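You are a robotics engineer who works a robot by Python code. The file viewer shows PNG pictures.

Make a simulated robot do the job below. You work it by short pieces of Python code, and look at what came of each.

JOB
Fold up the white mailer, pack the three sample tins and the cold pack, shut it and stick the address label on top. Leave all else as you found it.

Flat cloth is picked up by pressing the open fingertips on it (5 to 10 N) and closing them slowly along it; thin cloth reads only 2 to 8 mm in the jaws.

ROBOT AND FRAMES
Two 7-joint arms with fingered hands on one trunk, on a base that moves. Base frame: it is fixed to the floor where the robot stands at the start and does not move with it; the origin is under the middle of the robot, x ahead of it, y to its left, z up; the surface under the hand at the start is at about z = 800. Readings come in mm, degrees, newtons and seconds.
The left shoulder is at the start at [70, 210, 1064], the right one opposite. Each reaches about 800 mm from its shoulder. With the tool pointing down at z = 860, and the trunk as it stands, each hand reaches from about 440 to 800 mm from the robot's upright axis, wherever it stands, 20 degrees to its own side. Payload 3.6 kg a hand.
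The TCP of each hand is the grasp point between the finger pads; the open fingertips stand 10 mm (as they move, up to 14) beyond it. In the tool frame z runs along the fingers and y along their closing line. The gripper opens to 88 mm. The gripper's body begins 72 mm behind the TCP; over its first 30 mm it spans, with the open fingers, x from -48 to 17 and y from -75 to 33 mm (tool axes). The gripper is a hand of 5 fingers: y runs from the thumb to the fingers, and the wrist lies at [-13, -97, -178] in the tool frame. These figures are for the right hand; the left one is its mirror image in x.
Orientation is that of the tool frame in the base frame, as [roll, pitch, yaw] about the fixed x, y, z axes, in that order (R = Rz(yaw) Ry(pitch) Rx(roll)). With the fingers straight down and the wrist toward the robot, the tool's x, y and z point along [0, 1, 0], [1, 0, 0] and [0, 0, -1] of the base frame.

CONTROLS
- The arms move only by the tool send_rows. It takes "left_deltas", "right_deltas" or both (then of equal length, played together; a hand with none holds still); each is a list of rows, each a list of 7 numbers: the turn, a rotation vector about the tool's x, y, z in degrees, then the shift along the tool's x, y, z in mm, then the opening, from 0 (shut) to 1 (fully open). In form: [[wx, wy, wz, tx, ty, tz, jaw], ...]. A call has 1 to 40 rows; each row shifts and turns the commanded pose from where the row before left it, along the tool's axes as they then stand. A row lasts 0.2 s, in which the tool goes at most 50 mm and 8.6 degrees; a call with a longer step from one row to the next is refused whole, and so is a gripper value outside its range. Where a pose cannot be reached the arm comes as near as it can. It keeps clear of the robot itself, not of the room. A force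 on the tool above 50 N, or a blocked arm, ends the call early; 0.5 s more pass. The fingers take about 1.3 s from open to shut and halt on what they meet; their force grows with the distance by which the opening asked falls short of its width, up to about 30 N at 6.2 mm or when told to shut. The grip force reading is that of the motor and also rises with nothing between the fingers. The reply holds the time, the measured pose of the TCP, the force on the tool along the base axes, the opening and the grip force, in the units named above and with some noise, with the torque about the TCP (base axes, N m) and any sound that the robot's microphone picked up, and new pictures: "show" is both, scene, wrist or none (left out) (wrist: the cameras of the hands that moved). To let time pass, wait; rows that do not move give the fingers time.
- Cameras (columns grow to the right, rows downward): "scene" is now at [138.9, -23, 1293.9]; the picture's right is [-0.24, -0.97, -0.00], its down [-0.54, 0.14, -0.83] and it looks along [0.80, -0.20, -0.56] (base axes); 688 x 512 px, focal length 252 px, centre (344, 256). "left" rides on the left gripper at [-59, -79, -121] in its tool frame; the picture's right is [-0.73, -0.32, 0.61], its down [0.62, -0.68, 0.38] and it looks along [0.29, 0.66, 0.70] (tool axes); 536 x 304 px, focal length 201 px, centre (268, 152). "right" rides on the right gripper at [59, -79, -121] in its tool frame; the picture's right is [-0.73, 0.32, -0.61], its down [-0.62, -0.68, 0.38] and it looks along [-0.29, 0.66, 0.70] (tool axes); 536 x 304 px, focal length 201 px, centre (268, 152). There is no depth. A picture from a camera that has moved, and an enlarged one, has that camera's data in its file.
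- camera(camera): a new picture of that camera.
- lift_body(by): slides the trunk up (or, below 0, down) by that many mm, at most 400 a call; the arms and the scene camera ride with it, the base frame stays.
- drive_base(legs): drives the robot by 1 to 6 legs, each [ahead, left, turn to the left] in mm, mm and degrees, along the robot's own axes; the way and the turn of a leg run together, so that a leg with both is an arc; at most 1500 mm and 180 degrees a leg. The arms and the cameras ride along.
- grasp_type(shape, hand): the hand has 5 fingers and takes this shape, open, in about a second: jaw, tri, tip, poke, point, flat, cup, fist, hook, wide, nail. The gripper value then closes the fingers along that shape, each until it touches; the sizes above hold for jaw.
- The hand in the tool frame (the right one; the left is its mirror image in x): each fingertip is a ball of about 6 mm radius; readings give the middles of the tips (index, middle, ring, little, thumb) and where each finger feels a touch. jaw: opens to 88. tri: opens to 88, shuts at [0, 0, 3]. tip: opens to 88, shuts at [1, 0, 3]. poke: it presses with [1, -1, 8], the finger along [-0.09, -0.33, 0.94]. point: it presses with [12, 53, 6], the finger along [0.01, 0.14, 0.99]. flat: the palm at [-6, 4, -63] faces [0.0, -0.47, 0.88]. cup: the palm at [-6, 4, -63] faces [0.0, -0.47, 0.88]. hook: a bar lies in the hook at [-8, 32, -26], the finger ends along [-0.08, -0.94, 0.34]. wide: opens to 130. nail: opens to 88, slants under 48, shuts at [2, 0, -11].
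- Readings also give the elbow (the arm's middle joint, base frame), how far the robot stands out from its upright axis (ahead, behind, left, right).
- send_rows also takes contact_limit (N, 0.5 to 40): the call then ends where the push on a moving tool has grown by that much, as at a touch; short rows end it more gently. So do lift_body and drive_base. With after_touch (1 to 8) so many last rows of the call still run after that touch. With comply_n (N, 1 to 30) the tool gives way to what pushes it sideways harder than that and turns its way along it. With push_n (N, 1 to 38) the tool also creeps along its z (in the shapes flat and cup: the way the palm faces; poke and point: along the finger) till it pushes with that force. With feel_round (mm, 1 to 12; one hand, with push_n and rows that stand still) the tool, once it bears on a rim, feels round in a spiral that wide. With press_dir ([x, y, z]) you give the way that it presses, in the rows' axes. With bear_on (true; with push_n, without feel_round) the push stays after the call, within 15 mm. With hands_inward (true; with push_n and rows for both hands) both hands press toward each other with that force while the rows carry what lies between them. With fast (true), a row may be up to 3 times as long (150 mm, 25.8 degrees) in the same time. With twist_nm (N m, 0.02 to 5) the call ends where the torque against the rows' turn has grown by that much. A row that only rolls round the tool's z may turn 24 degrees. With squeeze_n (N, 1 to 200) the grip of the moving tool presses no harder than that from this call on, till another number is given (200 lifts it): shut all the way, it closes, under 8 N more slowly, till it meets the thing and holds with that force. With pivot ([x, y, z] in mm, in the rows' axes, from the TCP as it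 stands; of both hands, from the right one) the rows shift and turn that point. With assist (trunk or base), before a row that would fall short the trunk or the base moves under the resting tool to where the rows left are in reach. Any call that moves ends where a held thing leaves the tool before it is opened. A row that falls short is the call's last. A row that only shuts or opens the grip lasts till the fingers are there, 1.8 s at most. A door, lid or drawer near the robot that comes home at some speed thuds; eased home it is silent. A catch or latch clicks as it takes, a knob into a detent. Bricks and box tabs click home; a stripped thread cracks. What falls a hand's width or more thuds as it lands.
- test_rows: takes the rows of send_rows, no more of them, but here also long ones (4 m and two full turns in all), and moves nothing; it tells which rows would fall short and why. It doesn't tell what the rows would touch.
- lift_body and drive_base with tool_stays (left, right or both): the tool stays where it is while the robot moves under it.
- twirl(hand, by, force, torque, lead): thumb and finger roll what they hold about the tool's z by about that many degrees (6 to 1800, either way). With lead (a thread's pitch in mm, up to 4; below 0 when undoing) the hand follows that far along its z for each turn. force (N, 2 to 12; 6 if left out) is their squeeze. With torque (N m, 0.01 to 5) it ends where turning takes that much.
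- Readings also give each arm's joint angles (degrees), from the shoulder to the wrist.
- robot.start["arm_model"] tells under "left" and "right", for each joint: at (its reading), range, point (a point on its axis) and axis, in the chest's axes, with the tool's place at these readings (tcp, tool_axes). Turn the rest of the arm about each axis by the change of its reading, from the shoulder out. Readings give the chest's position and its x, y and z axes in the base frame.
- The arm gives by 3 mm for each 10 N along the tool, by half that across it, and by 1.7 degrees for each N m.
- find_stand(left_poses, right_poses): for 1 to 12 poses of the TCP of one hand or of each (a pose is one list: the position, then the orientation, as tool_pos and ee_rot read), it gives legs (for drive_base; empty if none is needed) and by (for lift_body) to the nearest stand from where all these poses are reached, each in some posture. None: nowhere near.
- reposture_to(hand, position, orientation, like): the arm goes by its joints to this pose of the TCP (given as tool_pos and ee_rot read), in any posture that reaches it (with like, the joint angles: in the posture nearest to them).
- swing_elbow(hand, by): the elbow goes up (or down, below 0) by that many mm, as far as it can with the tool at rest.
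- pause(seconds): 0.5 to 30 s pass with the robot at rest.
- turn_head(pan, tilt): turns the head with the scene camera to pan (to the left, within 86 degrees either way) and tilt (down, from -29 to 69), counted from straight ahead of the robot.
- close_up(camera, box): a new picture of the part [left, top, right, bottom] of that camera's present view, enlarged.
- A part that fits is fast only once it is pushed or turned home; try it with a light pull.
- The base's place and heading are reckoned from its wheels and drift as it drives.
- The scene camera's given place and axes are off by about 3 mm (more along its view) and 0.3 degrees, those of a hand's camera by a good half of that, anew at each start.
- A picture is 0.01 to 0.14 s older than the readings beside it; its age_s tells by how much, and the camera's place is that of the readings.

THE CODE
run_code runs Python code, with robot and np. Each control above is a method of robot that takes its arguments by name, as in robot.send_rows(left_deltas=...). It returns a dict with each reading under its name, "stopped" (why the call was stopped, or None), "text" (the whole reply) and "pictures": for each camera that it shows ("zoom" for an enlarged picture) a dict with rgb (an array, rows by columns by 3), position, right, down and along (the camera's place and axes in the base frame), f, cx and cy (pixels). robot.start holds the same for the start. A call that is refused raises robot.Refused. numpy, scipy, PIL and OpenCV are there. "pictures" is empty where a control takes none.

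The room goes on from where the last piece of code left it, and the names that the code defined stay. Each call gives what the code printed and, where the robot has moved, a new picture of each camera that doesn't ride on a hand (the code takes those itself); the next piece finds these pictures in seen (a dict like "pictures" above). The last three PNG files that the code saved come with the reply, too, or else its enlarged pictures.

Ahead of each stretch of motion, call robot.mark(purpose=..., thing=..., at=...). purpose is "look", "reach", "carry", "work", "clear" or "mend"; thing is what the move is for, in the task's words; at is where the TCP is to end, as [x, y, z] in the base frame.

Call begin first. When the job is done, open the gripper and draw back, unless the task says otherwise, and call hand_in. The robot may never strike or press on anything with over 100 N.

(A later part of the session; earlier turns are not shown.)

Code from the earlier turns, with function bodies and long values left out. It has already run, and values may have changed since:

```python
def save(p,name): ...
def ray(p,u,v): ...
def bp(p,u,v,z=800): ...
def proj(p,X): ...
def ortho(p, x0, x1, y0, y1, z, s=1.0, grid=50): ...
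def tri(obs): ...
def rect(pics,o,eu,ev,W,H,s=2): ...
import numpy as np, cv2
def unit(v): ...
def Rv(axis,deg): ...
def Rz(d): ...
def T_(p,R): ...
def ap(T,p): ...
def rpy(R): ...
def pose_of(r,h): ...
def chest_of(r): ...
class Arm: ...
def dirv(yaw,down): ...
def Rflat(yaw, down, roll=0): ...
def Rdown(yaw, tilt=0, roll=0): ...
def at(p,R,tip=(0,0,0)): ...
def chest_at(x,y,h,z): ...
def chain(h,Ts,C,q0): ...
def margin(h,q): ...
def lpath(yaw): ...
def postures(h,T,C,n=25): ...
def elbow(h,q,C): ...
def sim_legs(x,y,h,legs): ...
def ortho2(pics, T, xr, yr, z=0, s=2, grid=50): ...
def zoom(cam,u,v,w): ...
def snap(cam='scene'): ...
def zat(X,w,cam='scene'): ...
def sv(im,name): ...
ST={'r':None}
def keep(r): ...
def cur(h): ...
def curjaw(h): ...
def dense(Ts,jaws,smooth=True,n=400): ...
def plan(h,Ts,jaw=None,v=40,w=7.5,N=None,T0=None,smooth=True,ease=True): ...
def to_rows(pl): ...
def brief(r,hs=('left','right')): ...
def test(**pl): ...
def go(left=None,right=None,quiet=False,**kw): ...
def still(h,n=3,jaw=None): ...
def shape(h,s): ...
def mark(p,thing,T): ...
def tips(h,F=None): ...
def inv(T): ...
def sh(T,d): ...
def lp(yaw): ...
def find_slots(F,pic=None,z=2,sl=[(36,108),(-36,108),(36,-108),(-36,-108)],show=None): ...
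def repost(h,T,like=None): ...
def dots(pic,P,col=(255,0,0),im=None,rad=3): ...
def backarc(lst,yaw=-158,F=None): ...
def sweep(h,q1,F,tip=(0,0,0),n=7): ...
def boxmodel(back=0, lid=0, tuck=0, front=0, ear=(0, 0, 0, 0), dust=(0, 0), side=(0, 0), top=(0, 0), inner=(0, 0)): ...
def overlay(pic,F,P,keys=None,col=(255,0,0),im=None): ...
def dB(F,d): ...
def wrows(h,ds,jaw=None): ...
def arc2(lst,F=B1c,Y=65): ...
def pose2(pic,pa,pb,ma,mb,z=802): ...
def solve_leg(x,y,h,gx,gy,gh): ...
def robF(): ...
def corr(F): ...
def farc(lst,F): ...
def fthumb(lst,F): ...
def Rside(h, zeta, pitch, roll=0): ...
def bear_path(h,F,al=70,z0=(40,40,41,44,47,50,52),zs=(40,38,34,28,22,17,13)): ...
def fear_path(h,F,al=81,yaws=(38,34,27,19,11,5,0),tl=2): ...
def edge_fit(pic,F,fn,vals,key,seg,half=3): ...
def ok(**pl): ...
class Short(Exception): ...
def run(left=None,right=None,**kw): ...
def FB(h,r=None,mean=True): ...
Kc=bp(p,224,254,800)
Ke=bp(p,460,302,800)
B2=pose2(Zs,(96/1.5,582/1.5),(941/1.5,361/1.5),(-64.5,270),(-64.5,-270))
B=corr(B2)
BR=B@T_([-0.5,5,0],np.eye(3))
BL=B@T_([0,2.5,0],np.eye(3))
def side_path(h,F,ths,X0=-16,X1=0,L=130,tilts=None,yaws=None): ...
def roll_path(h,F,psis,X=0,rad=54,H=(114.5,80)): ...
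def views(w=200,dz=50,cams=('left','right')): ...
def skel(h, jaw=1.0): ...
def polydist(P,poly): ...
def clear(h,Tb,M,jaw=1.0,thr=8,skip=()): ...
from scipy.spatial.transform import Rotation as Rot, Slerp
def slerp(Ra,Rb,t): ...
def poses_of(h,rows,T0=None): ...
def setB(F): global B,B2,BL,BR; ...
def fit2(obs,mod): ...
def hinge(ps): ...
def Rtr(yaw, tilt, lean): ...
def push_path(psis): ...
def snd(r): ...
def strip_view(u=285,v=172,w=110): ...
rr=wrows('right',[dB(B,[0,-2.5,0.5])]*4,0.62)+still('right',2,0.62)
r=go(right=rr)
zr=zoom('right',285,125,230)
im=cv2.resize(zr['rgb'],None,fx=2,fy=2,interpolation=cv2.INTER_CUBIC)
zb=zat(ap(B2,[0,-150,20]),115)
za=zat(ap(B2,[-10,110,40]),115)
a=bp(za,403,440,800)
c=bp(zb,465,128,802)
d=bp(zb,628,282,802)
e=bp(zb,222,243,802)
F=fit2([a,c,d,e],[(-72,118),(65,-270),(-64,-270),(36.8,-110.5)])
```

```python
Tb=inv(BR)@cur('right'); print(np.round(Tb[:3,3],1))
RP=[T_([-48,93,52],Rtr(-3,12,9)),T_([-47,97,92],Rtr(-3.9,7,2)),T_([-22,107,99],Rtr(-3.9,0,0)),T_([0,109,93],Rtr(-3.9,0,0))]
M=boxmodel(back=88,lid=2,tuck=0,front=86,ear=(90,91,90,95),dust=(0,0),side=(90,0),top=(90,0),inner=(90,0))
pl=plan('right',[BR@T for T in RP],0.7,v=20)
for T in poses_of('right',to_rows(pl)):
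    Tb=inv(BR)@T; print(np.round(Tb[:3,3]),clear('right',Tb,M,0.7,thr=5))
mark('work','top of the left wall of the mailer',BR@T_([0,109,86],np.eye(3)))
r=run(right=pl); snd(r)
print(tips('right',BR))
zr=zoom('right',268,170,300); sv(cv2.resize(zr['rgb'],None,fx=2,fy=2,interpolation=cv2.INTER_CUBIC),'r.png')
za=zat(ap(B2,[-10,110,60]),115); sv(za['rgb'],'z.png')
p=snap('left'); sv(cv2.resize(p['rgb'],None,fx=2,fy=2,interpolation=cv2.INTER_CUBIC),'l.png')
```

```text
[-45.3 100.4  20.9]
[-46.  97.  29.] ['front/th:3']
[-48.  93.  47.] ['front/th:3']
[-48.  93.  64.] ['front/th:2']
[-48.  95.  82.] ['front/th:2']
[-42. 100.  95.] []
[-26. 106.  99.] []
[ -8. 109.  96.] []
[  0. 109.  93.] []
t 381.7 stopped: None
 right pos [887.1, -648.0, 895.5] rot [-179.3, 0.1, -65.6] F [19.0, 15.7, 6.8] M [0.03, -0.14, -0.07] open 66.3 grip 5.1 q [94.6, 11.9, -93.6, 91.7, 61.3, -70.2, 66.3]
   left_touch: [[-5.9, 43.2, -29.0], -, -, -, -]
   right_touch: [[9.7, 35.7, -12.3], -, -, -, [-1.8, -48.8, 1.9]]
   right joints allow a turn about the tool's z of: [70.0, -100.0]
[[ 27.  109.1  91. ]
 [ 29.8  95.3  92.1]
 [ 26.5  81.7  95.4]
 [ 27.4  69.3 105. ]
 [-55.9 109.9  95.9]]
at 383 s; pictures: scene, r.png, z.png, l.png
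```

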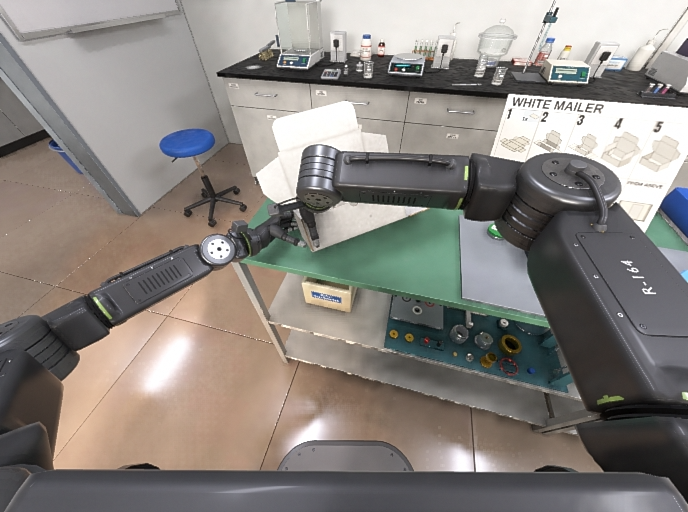

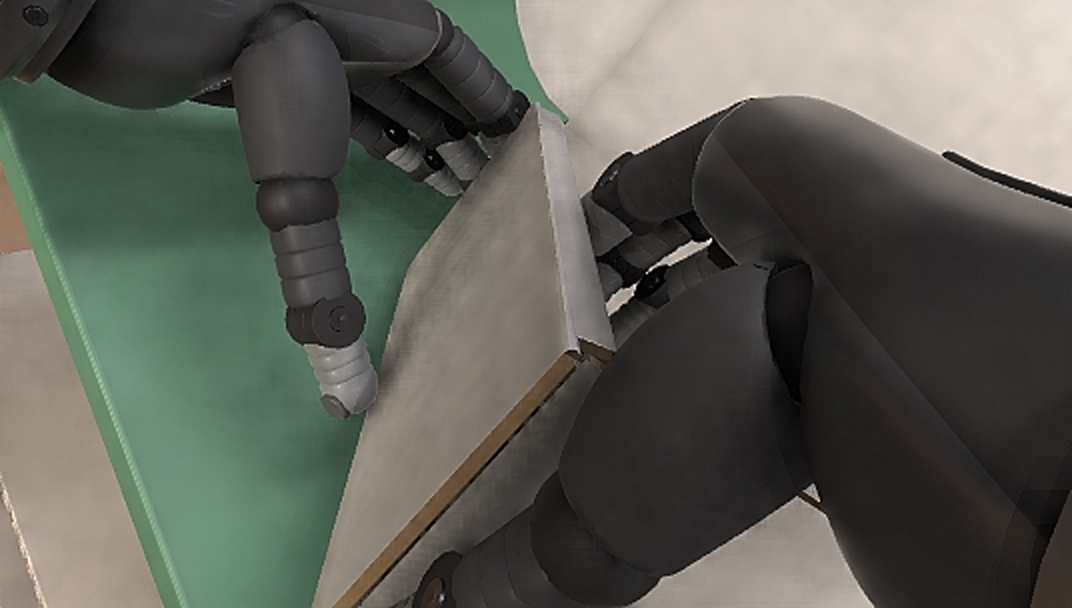

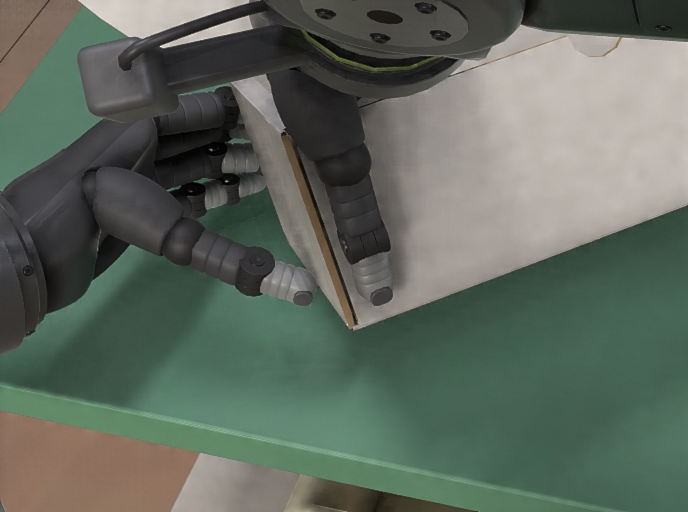

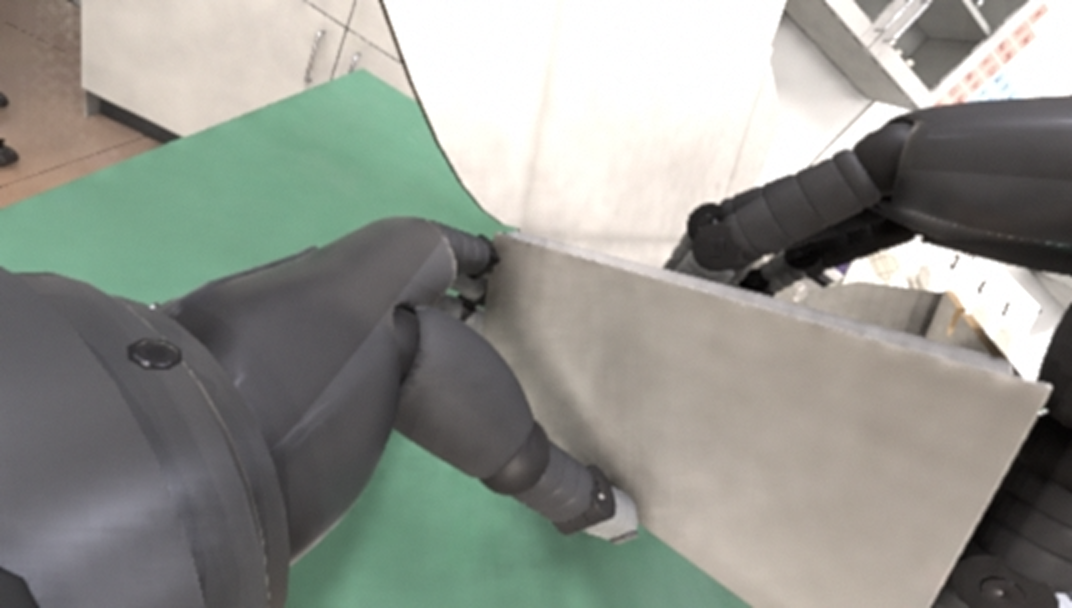

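```python
print(FB('left'),FB('right'),np.round(inv(BR)@cur('right'),1)[:3,3])
DP=[T_([-18,104,92],Rtr(-3.9,0,0)),T_([-36,99,68],Rtr(-3.9,2,2)),T_([-46,95,44],Rtr(-3,5,5)),T_([-51,93,26],Rtr(-3,6,6))]
mark('mend','mailer',BR@DP[-1])
r=run(right=plan('right',[BR@T for T in DP],0.7,v=10,T0=BR@RP[-1])); snd(r)
print(tips('left',BL)); print(tips('right',BR)); print(FB('left'),FB('right'))
V=views()
```

```text
[24.   4.3 -7.5] [-24.2  -4.8   6.8] [ -4.1 107.   95.5]
t 385.7 stopped: stopped in row 11 (right hand): the held thing left the tool; the commanded pose is now the measured one
 right pos [917.8, -617.7, 840.4] rot [174.8, -5.1, -64.5] F [-0.1, -0.3, -0.4] M [-0.01, -0.01, -0.01] open 64.2 grip 0.0 q [86.6, 22.6, -96.9, 107.9, 44.4, -64.5, 78.5]
   right joints allow a turn about the tool's z of: [100.0, -40.0]
   stopped in row 11 (right hand): the held thing left the tool; the commanded pose is now the measured one
[[ 77.5  92.3  54.5]
 [ 85.3  95.   41.7]
 [ 87.5 100.5  29.6]
 [ 93.  118.3  20.3]
 [ -9.2 127.6  51.3]]
[[ -9.1  97.7  40. ]
 [ -9.4  84.1  40.3]
 [ -9.6  70.   41.8]
 [ -9.7  56.3  52.4]
 [-83.2  97.   34.6]]
[0.3 1.1 0.9] [ 0.2  0.2 -0.4]
at 386 s; pictures: scene, z.png, l.png, r.png
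```

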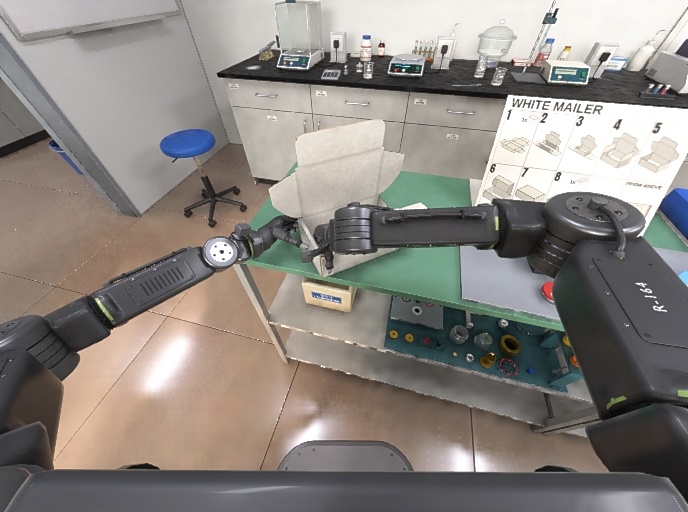

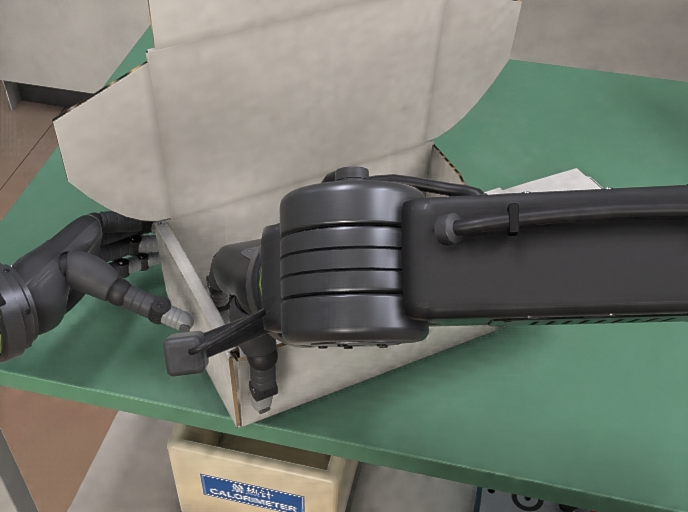

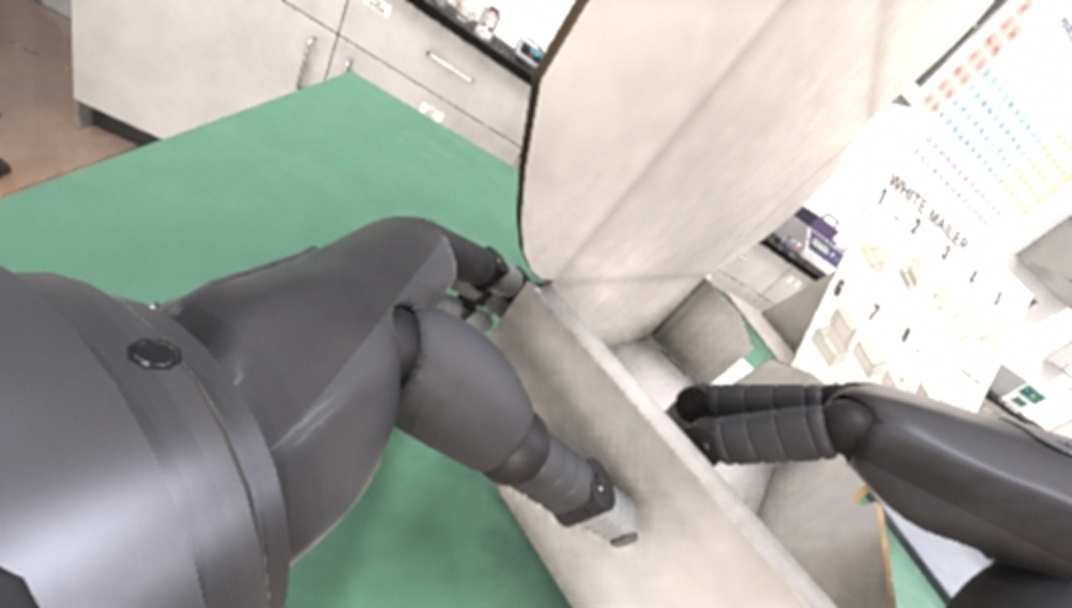

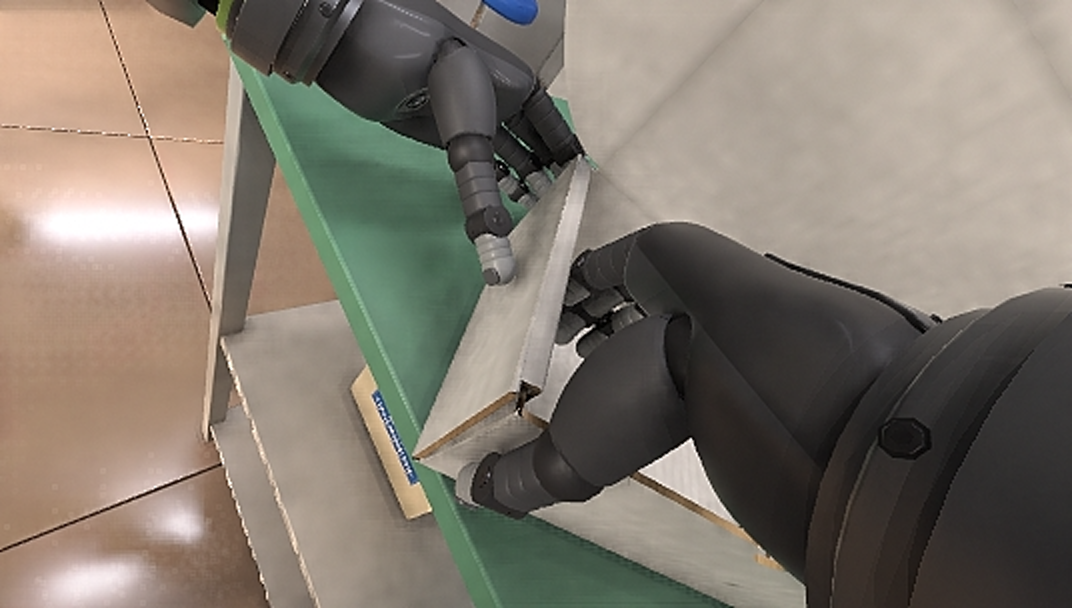

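```python
z=V['z']
a=bp(z,240,426,800); b=bp(z,500,328,800); c=bp(z,577,168,802)
print([np.round(ap(inv(B2),q),1) for q in (a,b,c)])
F=fit2([a,c],[(-72,118),(65,-270)]); print(np.round(inv(B2)@F,3)); print(np.round(ap(inv(F),b),1)); setB(F)
M=boxmodel(back=89,lid=2,tuck=0,front=88,ear=(90,91,90,95),dust=(0,0),side=(90,0),top=(90,0),inner=(90,0))
sv(overlay(z,B2,M),'o.png')
im=overlay(V['right'],BR,M,['base','front','sl','il']); sv(cv2.resize(np.array(im),None,fx=2,fy=2),'o3.png')
print(tips('left',BL)); print(tips('right',BR))
```

```text
[array([-76., 113.,   0.]), array([-68.8, -99. ,   0. ]), array([  72.1, -267.9,    2. ])]
res [[-1.1, 0.9], [1.1, -0.9]]
[[ 1.  -0.   0.  -0.9]
 [ 0.   1.   0.  -1.4]
 [ 0.   0.   1.   0. ]
 [ 0.   0.   0.   1. ]]
[-70.9 -95.4   0. ]
[[ 81.3  91.1  54.5]
 [ 89.2  93.6  41.7]
 [ 91.6  99.1  29.6]
 [ 97.7 116.7  20.3]
 [ -4.2 129.2  51.3]]
[[ -4.9  99.3  40. ]
 [ -5.7  85.7  40.3]
 [ -6.3  71.6  41.8]
 [ -6.9  57.9  52.4]
 [-79.1 101.   34.6]]
at 386 s; pictures: o.png, o3.png
```

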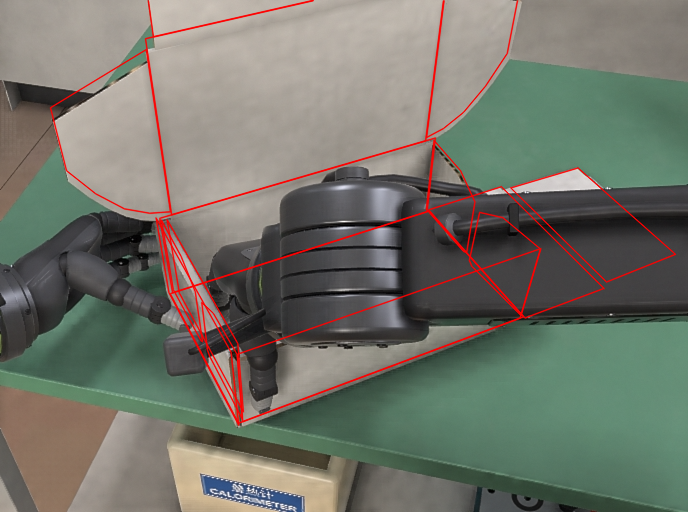

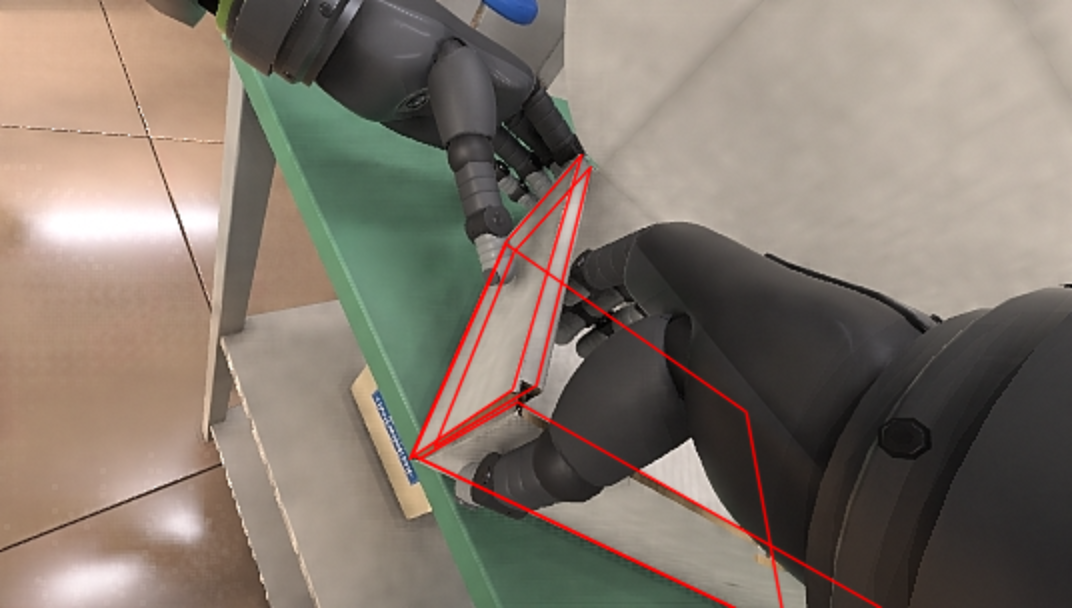

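```python
RP=[T_([-56,89,50],Rtr(-3,5,4)),T_([-57,91,92],Rtr(-3.9,4,1)),T_([-28,105,102],Rtr(-3.9,0,0)),T_([0,109,94],Rtr(-3.9,0,0))]
pl=plan('right',[BR@T for T in RP],0.7,v=18)
for T in poses_of('right',to_rows(pl)):
    Tb=inv(BR)@T; print(np.round(Tb[:3,3]),clear('right',Tb,M,0.7,thr=9))
mark('reach','top of the left wall of the mailer',BR@RP[-1])
r=run(right=pl,contact_limit=None) if False else run(right=pl); snd(r)
print(tips('right',BR)); print(FB('right'))
zr=zoom('right',268,170,300); sv(cv2.resize(zr['rgb'],None,fx=2,fy=2,interpolation=cv2.INTER_CUBIC),'r.png')
za=zat(ap(B2,[-10,110,60]),115); sv(za['rgb'],'z.png')
p=snap('left'); sv(cv2.resize(p['rgb'],None,fx=2,fy=2,interpolation=cv2.INTER_CUBIC),'l.png')
```

```text
[-48.  94.  43.] ['front/th:5', 'il/ix:7']
[-56.  89.  54.] []
[-57.  90.  69.] []
[-57.  91.  85.] []
[-51.  95.  97.] []
[-37. 101. 101.] []
[-22. 107. 102.] []
[ -7. 109.  97.] []
[ -0. 109.  94.] ['il/ix:9']
t 389.0 stopped: None
 right pos [888.5, -647.8, 896.8] rot [180.0, 0.0, -63.9] F [0.3, 0.1, 0.3] M [0.0, 0.01, 0.06] open 63.0 grip 0.1 q [96.4, 12.8, -96.2, 92.9, 62.2, -67.1, 66.4]
   right joints allow a turn about the tool's z of: [70.0, -100.0]
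[[ 35.2 111.1  92.7]
 [ 34.8  97.5  94.2]
 [ 34.6  83.6  96.9]
 [ 33.8  70.3 107.2]
 [-37.8 111.4  93.3]]
[-0.3  0.1  0.3]
at 389 s; pictures: scene, r.png, z.png, l.png
```

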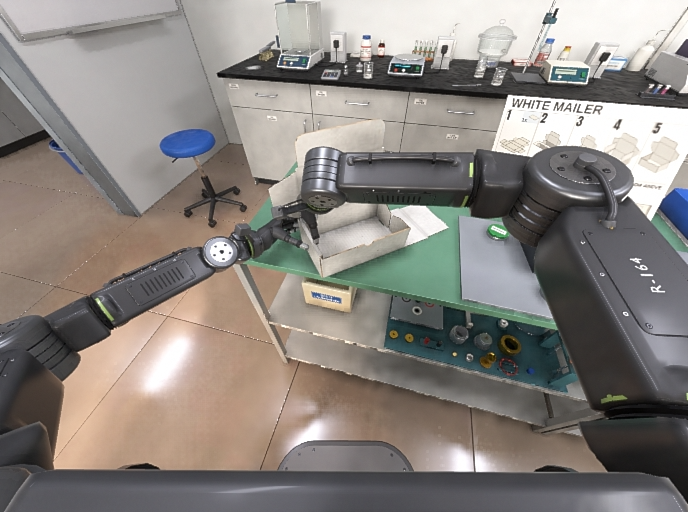

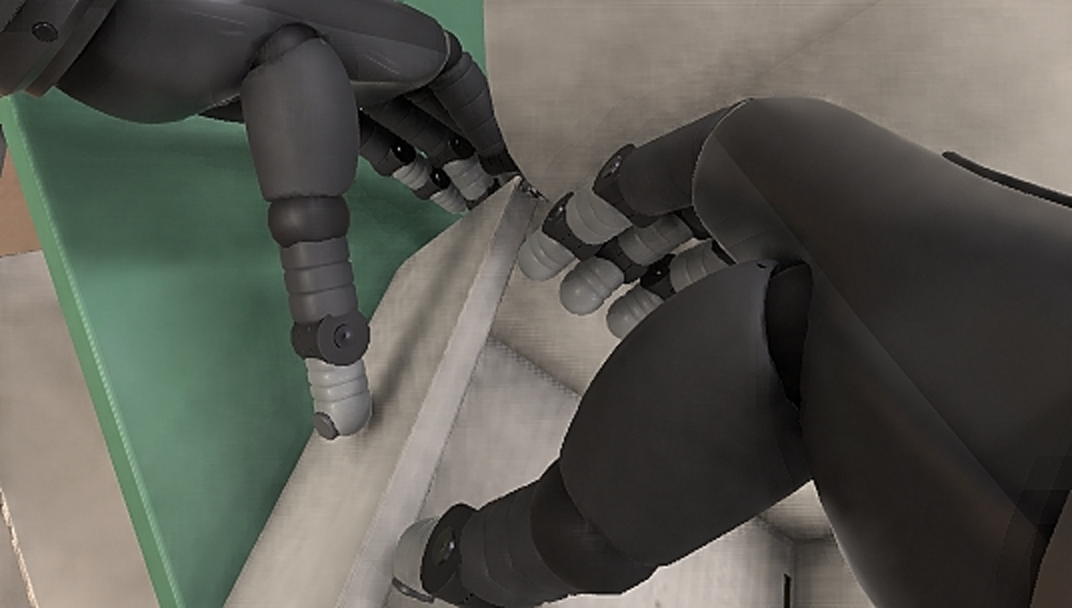

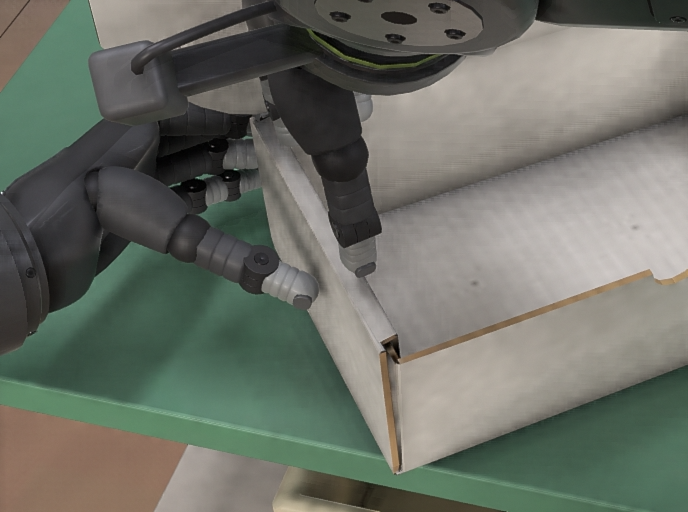

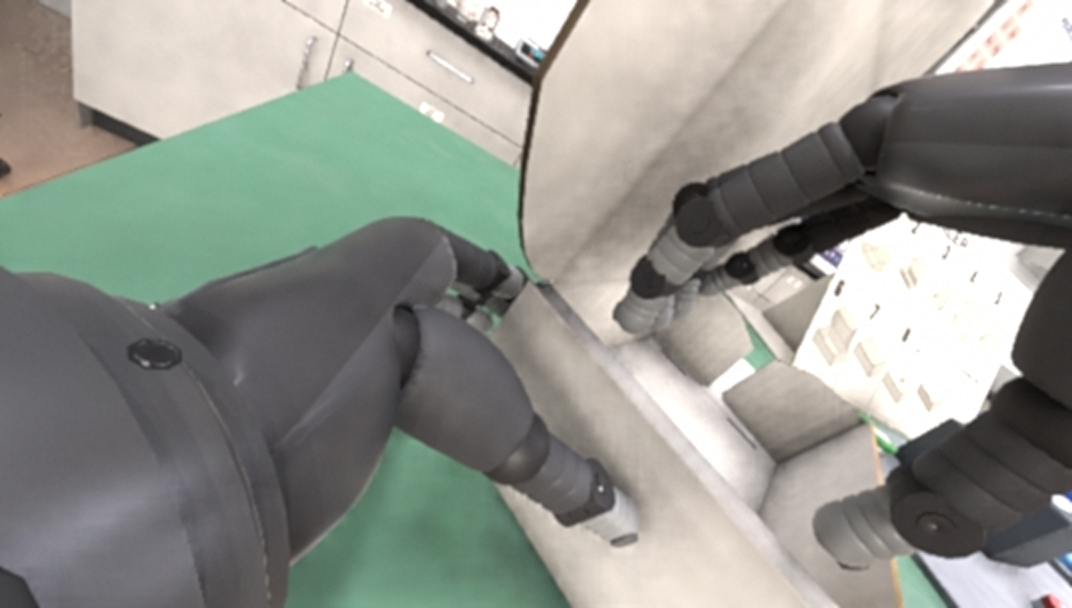

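```python
tp=np.array([ap(cur('right'),t) for t in ST['r']['right_fingertips']])[[0,4]]
def mk(pic,pts,name,s=2,col=(255,0,0)):
    im=cv2.resize(np.array(pic['rgb']),None,fx=s,fy=s,interpolation=cv2.INTER_CUBIC)
    for q in proj(pic,np.array(pts)): cv2.circle(im,(int(round(q[0]*s)),int(round(q[1]*s))),3,col,-1)
    sv(im,name)
pts=[np.r_[t[:2],z] for t in tp for z in (t[2],879,876)]
mk(zr,pts,'r.png')
off=B2[:3,3]-B[:3,3]
mk(za,[q+off for q in pts],'z.png',1)
```

```text
at 389 s; pictures: r.png, z.png
```

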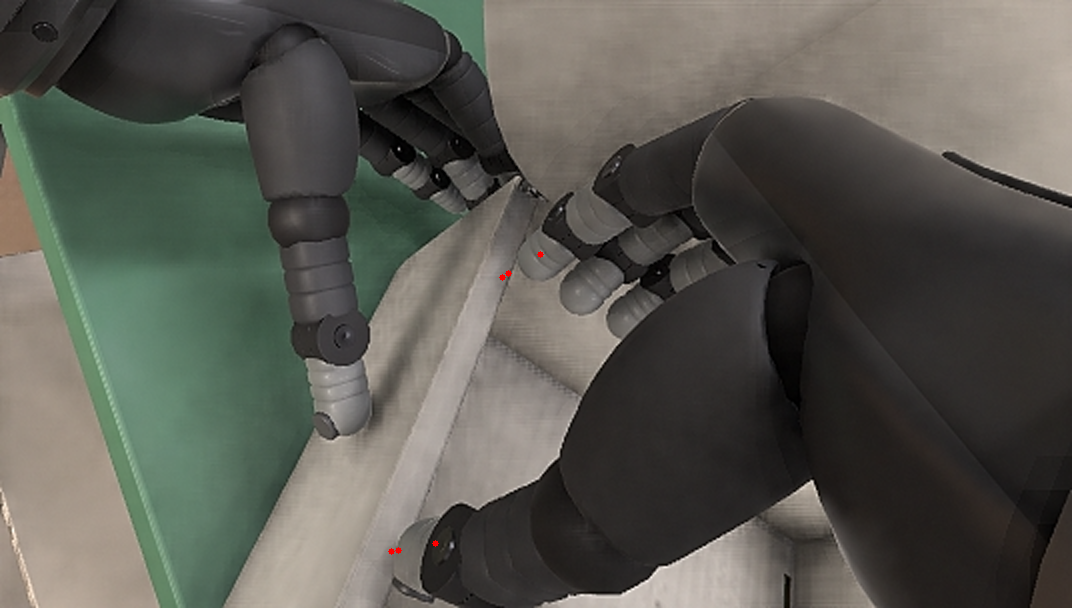

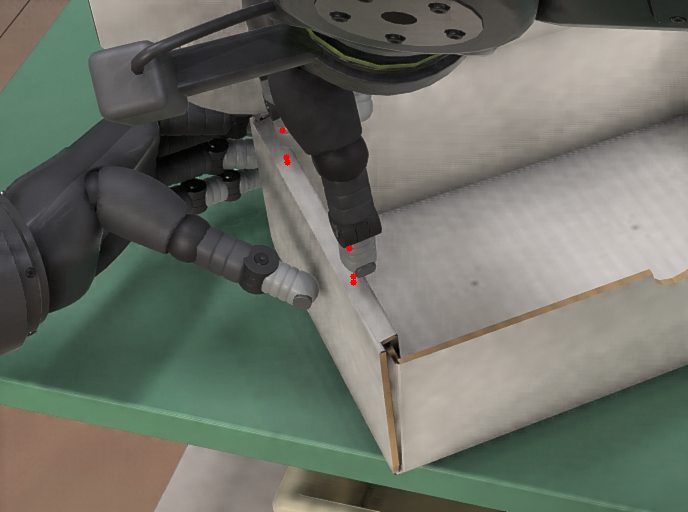

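```python
mark('work','top of the left wall of the mailer',BR@T_([0,110.5,85],np.eye(3)))
r=run(right=wrows('right',[dB(B,[0.8,1.5,-4]),dB(B,[0,0,-3]),dB(B,[0,0,-3]),dB(B,[0,0,-3])],0.7),contact_limit=4); snd(r)
print(tips('right',BR)); print(FB('right'))
r=go(right=still('right',8,0.7),push_n=24); snd(r)
print(tips('right',BR)); print(FB('right'))
zr=zoom('right',268,170,300); sv(cv2.resize(zr['rgb'],None,fx=2,fy=2,interpolation=cv2.INTER_CUBIC),'r.png')
za=zat(ap(B2,[-10,110,60]),115); sv(za['rgb'],'z.png')
```

```text
t 390.6 stopped: stopped in row 4 (right hand): the force on the tool changed by as much as was asked; the commanded pose now lies on the row's line, as far along as the tool got
 right pos [889.5, -649.0, 886.9] rot [180.0, 0.0, -63.9] F [-0.5, -0.2, 0.2] M [0.0, 0.0, 0.02] open 63.1 grip 0.1 q [96.3, 12.3, -97.6, 92.8, 61.7, -66.0, 67.4]
   right joints allow a turn about the tool's z of: [70.0, -100.0]
   heard: click, click
   stopped in row 4 (right hand): the force on the tool changed by as much as was asked; the commanded pose now lies on the row's line, as far along as the tool got
SOUND: heard: click, click
[[ 35.  112.6  82.8]
 [ 34.5  99.   84.3]
 [ 34.3  85.1  87. ]
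 [ 33.6  71.8  97.3]
 [-38.7 113.2  84.2]]
[ 0.5 -0.1  0.2]
t 392.7 stopped: None
 right pos [888.4, -648.8, 885.0] rot [179.8, -0.1, -63.9] F [-0.1, 0.1, 24.2] M [0.11, -0.2, 0.01] open 60.7 grip 0.0 q [95.7, 12.3, -97.5, 92.2, 61.4, -65.7, 67.1]
   left_mean force: [0.0, 0.04, -0.07]
   right_mean force: [-0.68, -0.09, 19.88]
   right_touch: [[4.7, 39.9, 9.8], -, -, -, [-1.9, -41.4, 9.0]]
   right joints allow a turn about the tool's z of: [70.0, -100.0]
[[ 36.2 111.9  81.5]
 [ 35.4  98.3  82.5]
 [ 35.1  84.4  85.2]
 [ 34.4  71.1  95.5]
 [-38.3 112.9  82.8]]
[ 0.6 -0.3 19.9]
at 393 s; pictures: scene, r.png, z.png
```

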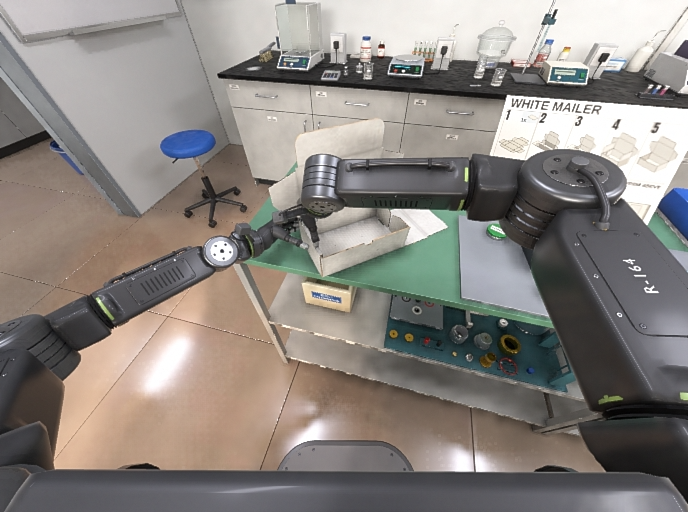

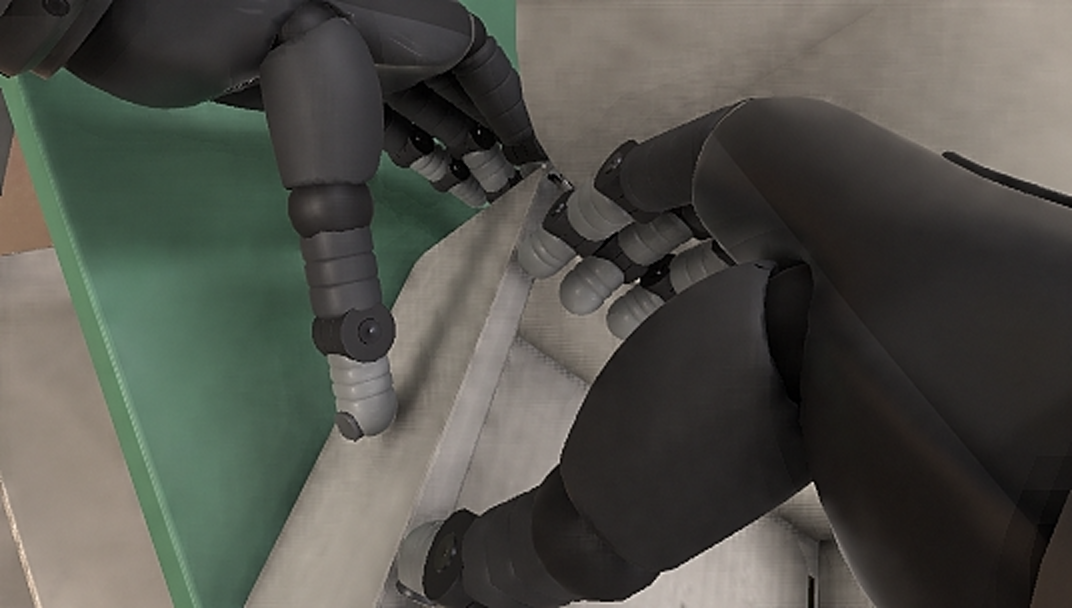

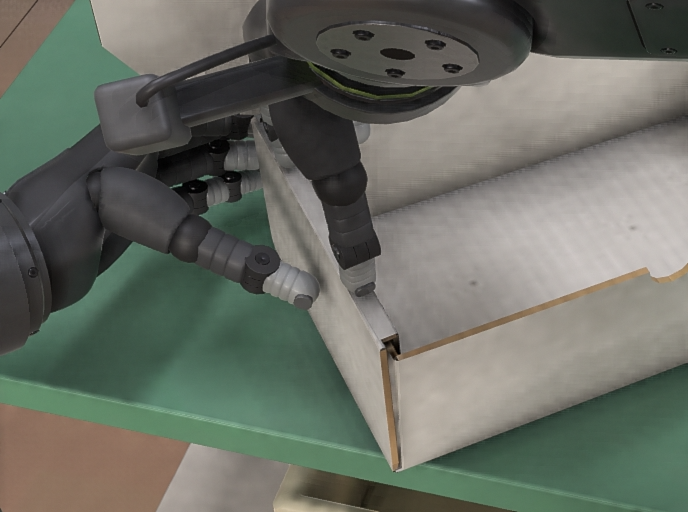

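```python
d=unit(Ke-Kc); W2=T_(Kc,Rz(np.degrees(np.arctan2(d[1],d[0]))+90)); W=corr(W2)
def xyh(T): return np.round([T[0,3],T[1,3],np.degrees(np.arctan2(T[1,0],T[0,0]))],1)
print('box in W',xyh(inv(W2)@B2),'robot in W',xyh(inv(W)@robF()))
C0=chest_of(ST['r']); Crel=inv(robF())@C0; print(np.round(Crel,2))
def chest_for(Frob,lift=0): 
    C=Frob@Crel; C=C.copy(); C[2,3]+=lift; return C
t=postures('right',cur('right'),C0,n=4); print(t[:2])
print(chain('right',[cur('right')],C0,np.array(ST['r']['right_joint angles'])))
```

```text
box in W [ 124.3 -304.7   39.8] robot in W [-456.3 -424.5   14.4]
[[   1.     0.     0.    -1.3]
 [  -0.     1.     0.    -4. ]
 [  -0.    -0.     1.  1065.7]
 [   0.     0.     0.     1. ]]
[array([ 97. ,  12. , -99.2,  91.7,  62.5, -64. ,  67.4]), array([ 95.2,  12.3, -97. ,  91.7,  61.2, -65.7,  66.4])]
[(array([ 100. ,   11.5, -102.9,   91.7,   64.7,  -61.2,   69. ]), np.float64(0.0021471343518653487), np.float64(0.0008749123374019871))]
at 393 s; pictures: none, as the robot has not moved
```

```python
I4=np.eye(4)
def rseq(F):
    return side_path('right',F,[-8,0,15,30,45,60,75,90],X0=-35,X1=0)+roll_path('right',F,[0,30,60,90,120,135])+[F@T_([-5,-113,22],Rdown(90,0)),F@T_([-5,-113,86],Rdown(90,0))]
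def evalseq(h,Ts,C,n=8):
    best=None
    for q0 in postures(h,Ts[0],C,n=n)[:4]:
        ch=chain(h,Ts,C,q0); err=max(max(c[1],c[2]) for c in ch); m=min(margin(h,c[0]) for c in ch)
        sc=m-10*err
        if best is None or sc>best[0]: best=(sc,m,err,ch)
    return best
for (cx,cy,ph) in [(110,-305,-25),(110,-250,-25),(110,-360,-25),(95,-305,-18),(95,-360,-18)]:
    F=W@T_([cx,cy,0],Rz(ph))
    b=evalseq('right',rseq(F),C0)
    bl=evalseq('left',[F@T_([-54,26,12],Rdown(0,0))],C0)
    print((cx,cy,ph),'robot in B',xyh(inv(F)@robF()),None if b is None else (round(b[1],1),round(b[2],2),np.round(b[3][0][0]),np.round(b[3][7][0]),np.round(b[3][-2][0])), None if bl is None else round(bl[1]))
```

```text
(110, -305, -25) robot in B [-462.8 -347.6   39.4] (np.float64(3.3), np.float64(0.02), array([-35.,   6.,  18., 127.,  91., -45., -77.]), array([ 48.,  62., -40., 126.,  78., -59.,   4.]), array([ 75.,  50., -84., 110.,  72., -52.,  12.])) 31
(110, -250, -25) robot in B [-439.6 -397.5   39.4] (np.float64(2.0), np.float64(1.29), array([-32.,  41., -13., 128.,  16.,  -1.,  10.]), array([ 60.,  54., -54., 124.,  71., -58.,  14.]), array([ 78.,  40., -87., 105.,  70., -52.,  18.])) 30
(110, -360, -25) robot in B [-486.  -297.8   39.4] (np.float64(7.4), np.float64(0.02), array([-39.,  15.,  24., 123., 106., -43., -83.]), array([ 35.,  71., -27., 126.,  88., -56.,  -6.]), array([ 71.,  59., -79., 113.,  77., -52.,   3.])) 25
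(95, -305, -18) robot in B [-487.5 -284.    32.4] (np.float64(10.9), np.float64(0.01), array([-30.,  12.,  22., 121.,  98., -52., -78.]), array([ 49.,  63., -40., 122.,  88., -59.,  -9.]), array([ 74.,  50., -82., 108.,  80., -52.,  -1.])) 27
(95, -360, -18) robot in B [-504.4 -231.7   32.4] (np.float64(15.6), np.float64(0.01), array([-32.,  16.,  29., 116., 107., -58., -82.]), array([ 37.,  71., -29., 121.,  98., -58., -20.]), array([ 70.,  59., -78., 111.,  84., -52.,  -9.])) 22
at 393 s; pictures: none, as the robot has not moved
```

```python
zm=zoom('scene',470,260,150); sv(zm['rgb'],'zm.png')
def tabclear(h,T,jaw=1.0):
    N,P,R=skel(h,jaw); Tw=inv(W)@T; Q=P@Tw[:3,:3].T+Tw[:3,3]
    dx=np.maximum(0-Q[:,0],0); dy=np.maximum(Q[:,1],0); dz=np.maximum(np.maximum(Q[:,2],-28-Q[:,2]),0)
    d=np.sqrt(dx**2+dy**2+dz**2)-R; i=d.argmin(); return N[i],round(float(d[i]))
def handdist(Tl,Tr,jl=1.0,jr=1.0):
    _,P,R=skel('left',jl); _,Q,S=skel('right',jr); P=P@Tl[:3,:3].T+Tl[:3,3]; Q=Q@Tr[:3,:3].T+Tr[:3,3]
    return round(float((np.linalg.norm(P[:,None]-Q[None],axis=2)-R[:,None]-S[None]).min()))
BN=W@T_([85,-280,0],Rz(-18)); BNR=BN@T_([-0.5,5,0],np.eye(3))
Tw=BNR@T_([0,-45,-12],np.eye(3))@side_path('right',I4,[-8],X0=-35,X1=0)[0]
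Rc=(inv(BR)@cur('right'))[:3,:3]
RW=[BR@T_([-8,100,112],Rc),BR@T_([-90,-20,135],Rtr(0,8,0)),W@T_([-90,-520,80],Rdown(48,32)),Tw]
print(np.round((inv(W)@Tw)[:3,3]))
Rj=(inv(BL)@cur('left'))[:3,:3]; Rd=Rdown(0,0); print(np.round((inv(BL)@cur('left'))[:3,3]))
LW=[T_([54,150,52],Rj),T_([35,195,72],slerp(Rj,Rd,0.15)),T_([-35,175,115],slerp(Rj,Rd,0.6)),T_([-70,70,112],Rd),T_([-71,26,85],Rd),T_([-71,26,21],Rd)]
pr=plan('right',RW,[0.7,0.8,1,1],v=38,T0=sh(cur('right'),[0,0,-8])); pl=plan('left',[BL@T for T in LW],[1,1,0.8,0.6,0.55,0.55],v=34)
rr,lr=to_rows(pr),to_rows(pl); print(len(rr),len(lr))
PR=poses_of('right',rr,sh(cur('right'),[0,0,-8])); PL=poses_of('left',lr)
M=boxmodel(back=89,lid=4,tuck=0,front=87,ear=(90,91,90,95),dust=(0,0),side=(90,0),top=(90,0),inner=(90,0))
for i in range(max(len(rr),len(lr))):
    a=PL[min(i,len(PL)-1)]; b=PR[min(i,len(PR)-1)]; jl=lr[min(i,len(lr)-1)][6]; jr=rr[min(i,len(rr)-1)][6]
    print(i,np.round((inv(BL)@a)[:3,3]),clear('left',inv(BL)@a,M,jl,thr=10),'|',np.round((inv(W)@b)[:3,3]),[c for c in clear('right',inv(BR)@b,M,jr,thr=10) if 'table' not in c],tabclear('right',b,jr),handdist(a,b,jl,jr))
print(ok(left=lr,right=rr))
```

```text
[ -69. -564.  -70.]
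[ 40. 111.  50.]
17 17
0 [ 48. 125.  51.] [] | [  50. -221.   94.] ['il/ix:9'] ('md', 85) 49
1 [ 54. 157.  53.] [] | [  52. -244.  119.] [] ('md', 109) 92
2 [ 44. 185.  65.] [] | [  56. -279.  127.] [] ('th', 118) 132
3 [ 29. 197.  76.] [] | [  60. -314.  131.] [] ('th', 121) 165
4 [ 13. 199.  88.] [] | [  63. -350.  134.] [] ('th', 122) 191
5 [ -4. 196. 100.] [] | [  62. -385.  135.] [] ('th', 121) 213
6 [-19. 190. 109.] [] | [  41. -414.  131.] [] ('th', 114) 214
7 [-32. 179. 114.] [] | [  14. -436.  125.] [] ('th', 107) 206
8 [-40. 165. 115.] [] | [ -15. -457.  119.] [] ('th', 106) 190
9 [-48. 147. 115.] [] | [ -44. -476.  110.] [] ('th', 111) 167
10 [-55. 126. 114.] [] | [ -71. -496.  100.] [] ('md', 117) 154
11 [-63. 100. 113.] [] | [ -90. -519.   81.] [] ('rg', 110) 155
12 [-70.  68. 112.] [] | [ -87. -537.   50.] [] ('rg', 84) 165
13 [-72.  37.  99.] [] | [ -83. -548.   16.] [] ('rg', 57) 180
14 [-71.  26.  71.] [] | [ -79. -556.  -18.] [] ('rg', 34) 187
15 [-71.  26.  38.] [] | [ -73. -562.  -53.] [] ('lt', 22) 190
16 [-71.  26.  21.] ['base/md:9'] | [ -69. -564.  -70.] [] ('lt', 19) 192
NOT RUN: right hand would fall short: row 9, 10, 11, 12, 13, 14 (row 9: joint 4 at its end (1 is at the shoulder); short by 14.0 mm and 1.0 degrees; another posture of the arm reaches the last pose; with assist the robot looks for a place from which the rows are in reach)
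left 
False
at 393 s; pictures: scene, zm.png
```

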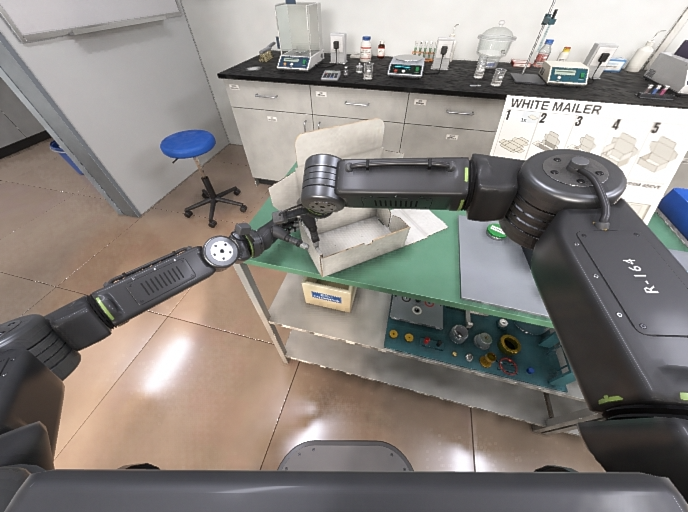

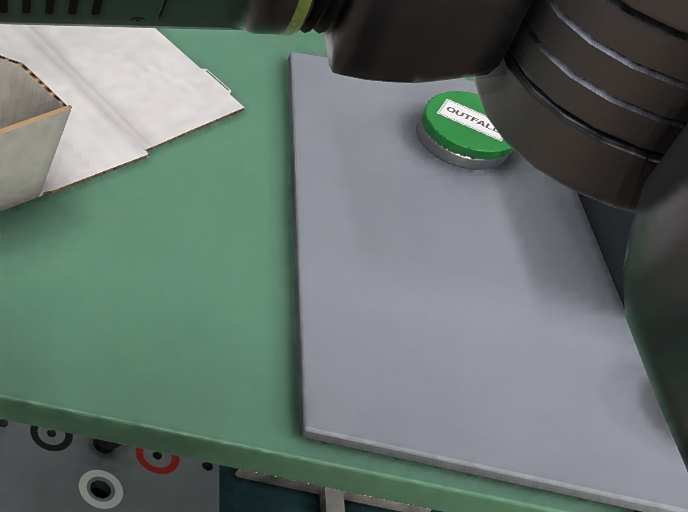

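```python
for u,v,zz in ((305,430,806),(293,55,806),(660,506,806)): print(np.round(ap(inv(W2),bp(zm,u,v,zz)),1))
for u,v in ((0,400),(520,500)): print('edge',np.round(ap(inv(W2),bp(zm,u,v,800)),1))
RW=[BR@T_([-8,100,112],Rc),W@T_([55,-350,135],Rdown(44,14)),W@T_([15,-490,92],Rdown(52,38)),W@T_([-42,-570,25],Rdown(54,46)),Tw]
T0r=sh(cur('right'),[0,0,-8])
pr=plan('right',RW,[0.7,0.8,1,1,1],v=38,T0=T0r)
rr=to_rows(pr); print(len(rr),len(lr))
PR=poses_of('right',rr,T0r)
for i in range(max(len(rr),len(lr))):
    a=PL[min(i,len(PL)-1)]; b=PR[min(i,len(PR)-1)]; jl=lr[min(i,len(lr)-1)][6]; jr=rr[min(i,len(rr)-1)][6]
    print(i,np.round((inv(W)@b)[:3,3]),[c for c in clear('right',inv(BR)@b,M,jr,thr=10) if 'table' not in c],tabclear('right',b,jr),handdist(a,b,jl,jr))
print(ok(left=lr,right=rr))
ch=chain('right',PR,C0,np.array(ST['r']['right_joint angles'])); print([np.round(c[0]).tolist() for c in ch[::3]], ch[-1])
```

```text
[  10.7 -572.6    6. ]
[ 301.4 -581.2    6. ]
[   8. -726.    6.]
edge [  -3.4 -430.6    0. ]
edge [   0.1 -668.5    0. ]
16 17
0 [  50. -221.   94.] ['il/ix:9'] ('md', 85) 49
1 [  51. -244.  119.] [] ('md', 110) 92
2 [  53. -278.  128.] [] ('th', 118) 132
3 [  55. -314.  133.] [] ('th', 119) 164
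4 [  55. -350.  135.] [] ('th', 118) 188
5 [  51. -385.  131.] [] ('th', 109) 205
6 [  43. -419.  122.] [] ('th', 95) 215
7 [  32. -451.  110.] [] ('th', 78) 222
8 [  19. -481.   96.] [] ('th', 60) 226
9 [   4. -510.   82.] [] ('th', 45) 223
10 [ -12. -538.   65.] [] ('th', 39) 216
11 [ -30. -561.   45.] [] ('th', 44) 208
12 [ -46. -571.   15.] [] ('rg', 45) 205
13 [ -58. -571.  -18.] [] ('rg', 19) 211
14 [ -66. -568.  -53.] [] ('lt', 16) 208
15 [ -69. -564.  -70.] [] ('lt', 19) 200
16 [ -69. -564.  -70.] [] ('lt', 19) 192
True
[[102.0, 12.0, -103.0, 92.0, 66.0, -61.0, 69.0], [104.0, 34.0, -102.0, 114.0, 58.0, -56.0, 66.0], [84.0, 65.0, -90.0, 133.0, 36.0, -41.0, 58.0], [51.0, 90.0, -78.0, 138.0, -42.0, -13.0, 114.0], [20.0, 97.0, -73.0, 132.0, -108.0, -36.0, 166.0], [16.0, 84.0, -80.0, 121.0, -112.0, -42.0, 160.0]] (array([  15.6,   83.8,  -79.9,  120.5, -112.3,  -42.3,  160.1]), np.float64(0.00032755631908625645), np.float64(9.772021187815885e-05))
at 393 s; pictures: scene
```

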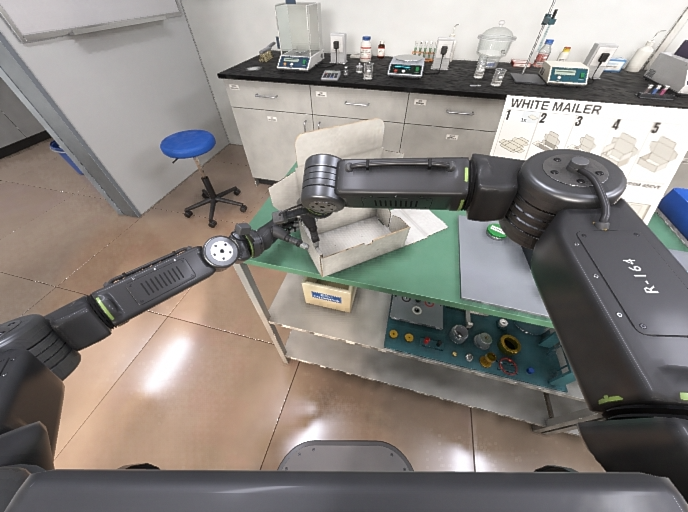

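```python
seq=PR[1::2]+[PR[-1]]+rseq(BNR)
rows=[];Tp=T0r
for T in seq:
    D=inv(Tp)@T; rows.append([float(x) for x in np.degrees(Rot.from_matrix(D[:3,:3]).as_rotvec())]+[float(x) for x in D[:3,3]]+[1.0]); Tp=T
t=robot.test_rows(right_deltas=rows); print(len(rows),t['text'][:700])
for th,T in zip([-8,0,15,30,45,60,75,90],rseq(I4)[:8]):
    Ms=boxmodel(back=89,lid=4,tuck=0,front=87,ear=(90,91,90,95),dust=(0,0),side=(90,max(th,0)),top=(90,0),inner=(90,0))
    print(th,np.round(T[:3,3]),[c for c in clear('right',T,Ms,1.0,thr=10) if 'table' not in c],tabclear('right',BNR@T))
```

```text
25 every row is in reach
right fingertips at the last pose, as now bent (base frame): [[908.0, -523.0, 880.0], [895.0, -516.0, 880.0], [883.0, -510.0, 883.0], [871.0, -504.0, 894.0], [938.0, -454.0, 881.0]]
-8 [ -58. -277.  -58.] ['ir/md:-9'] ('lt', 5)
0 [ -55. -280.  -40.] ['ir/rg:-8'] ('lt', 4)
15 [ -48. -281.   -3.] ['ir/lt:-7'] ('rg', 24)
30 [ -40. -273.   32.] ['ir/rg:-8'] ('th', 50)
45 [ -33. -257.   64.] ['ir/ix:-7'] ('th', 50)
60 [ -24. -235.   91.] ['ir/ix:-4'] ('th', 67)
75 [ -16. -207.  111.] ['ir/ix:-0'] ('th', 87)
90 [  -9. -175.  122.] ['ir/md:0'] ('th', 103)
at 393 s; pictures: scene
```

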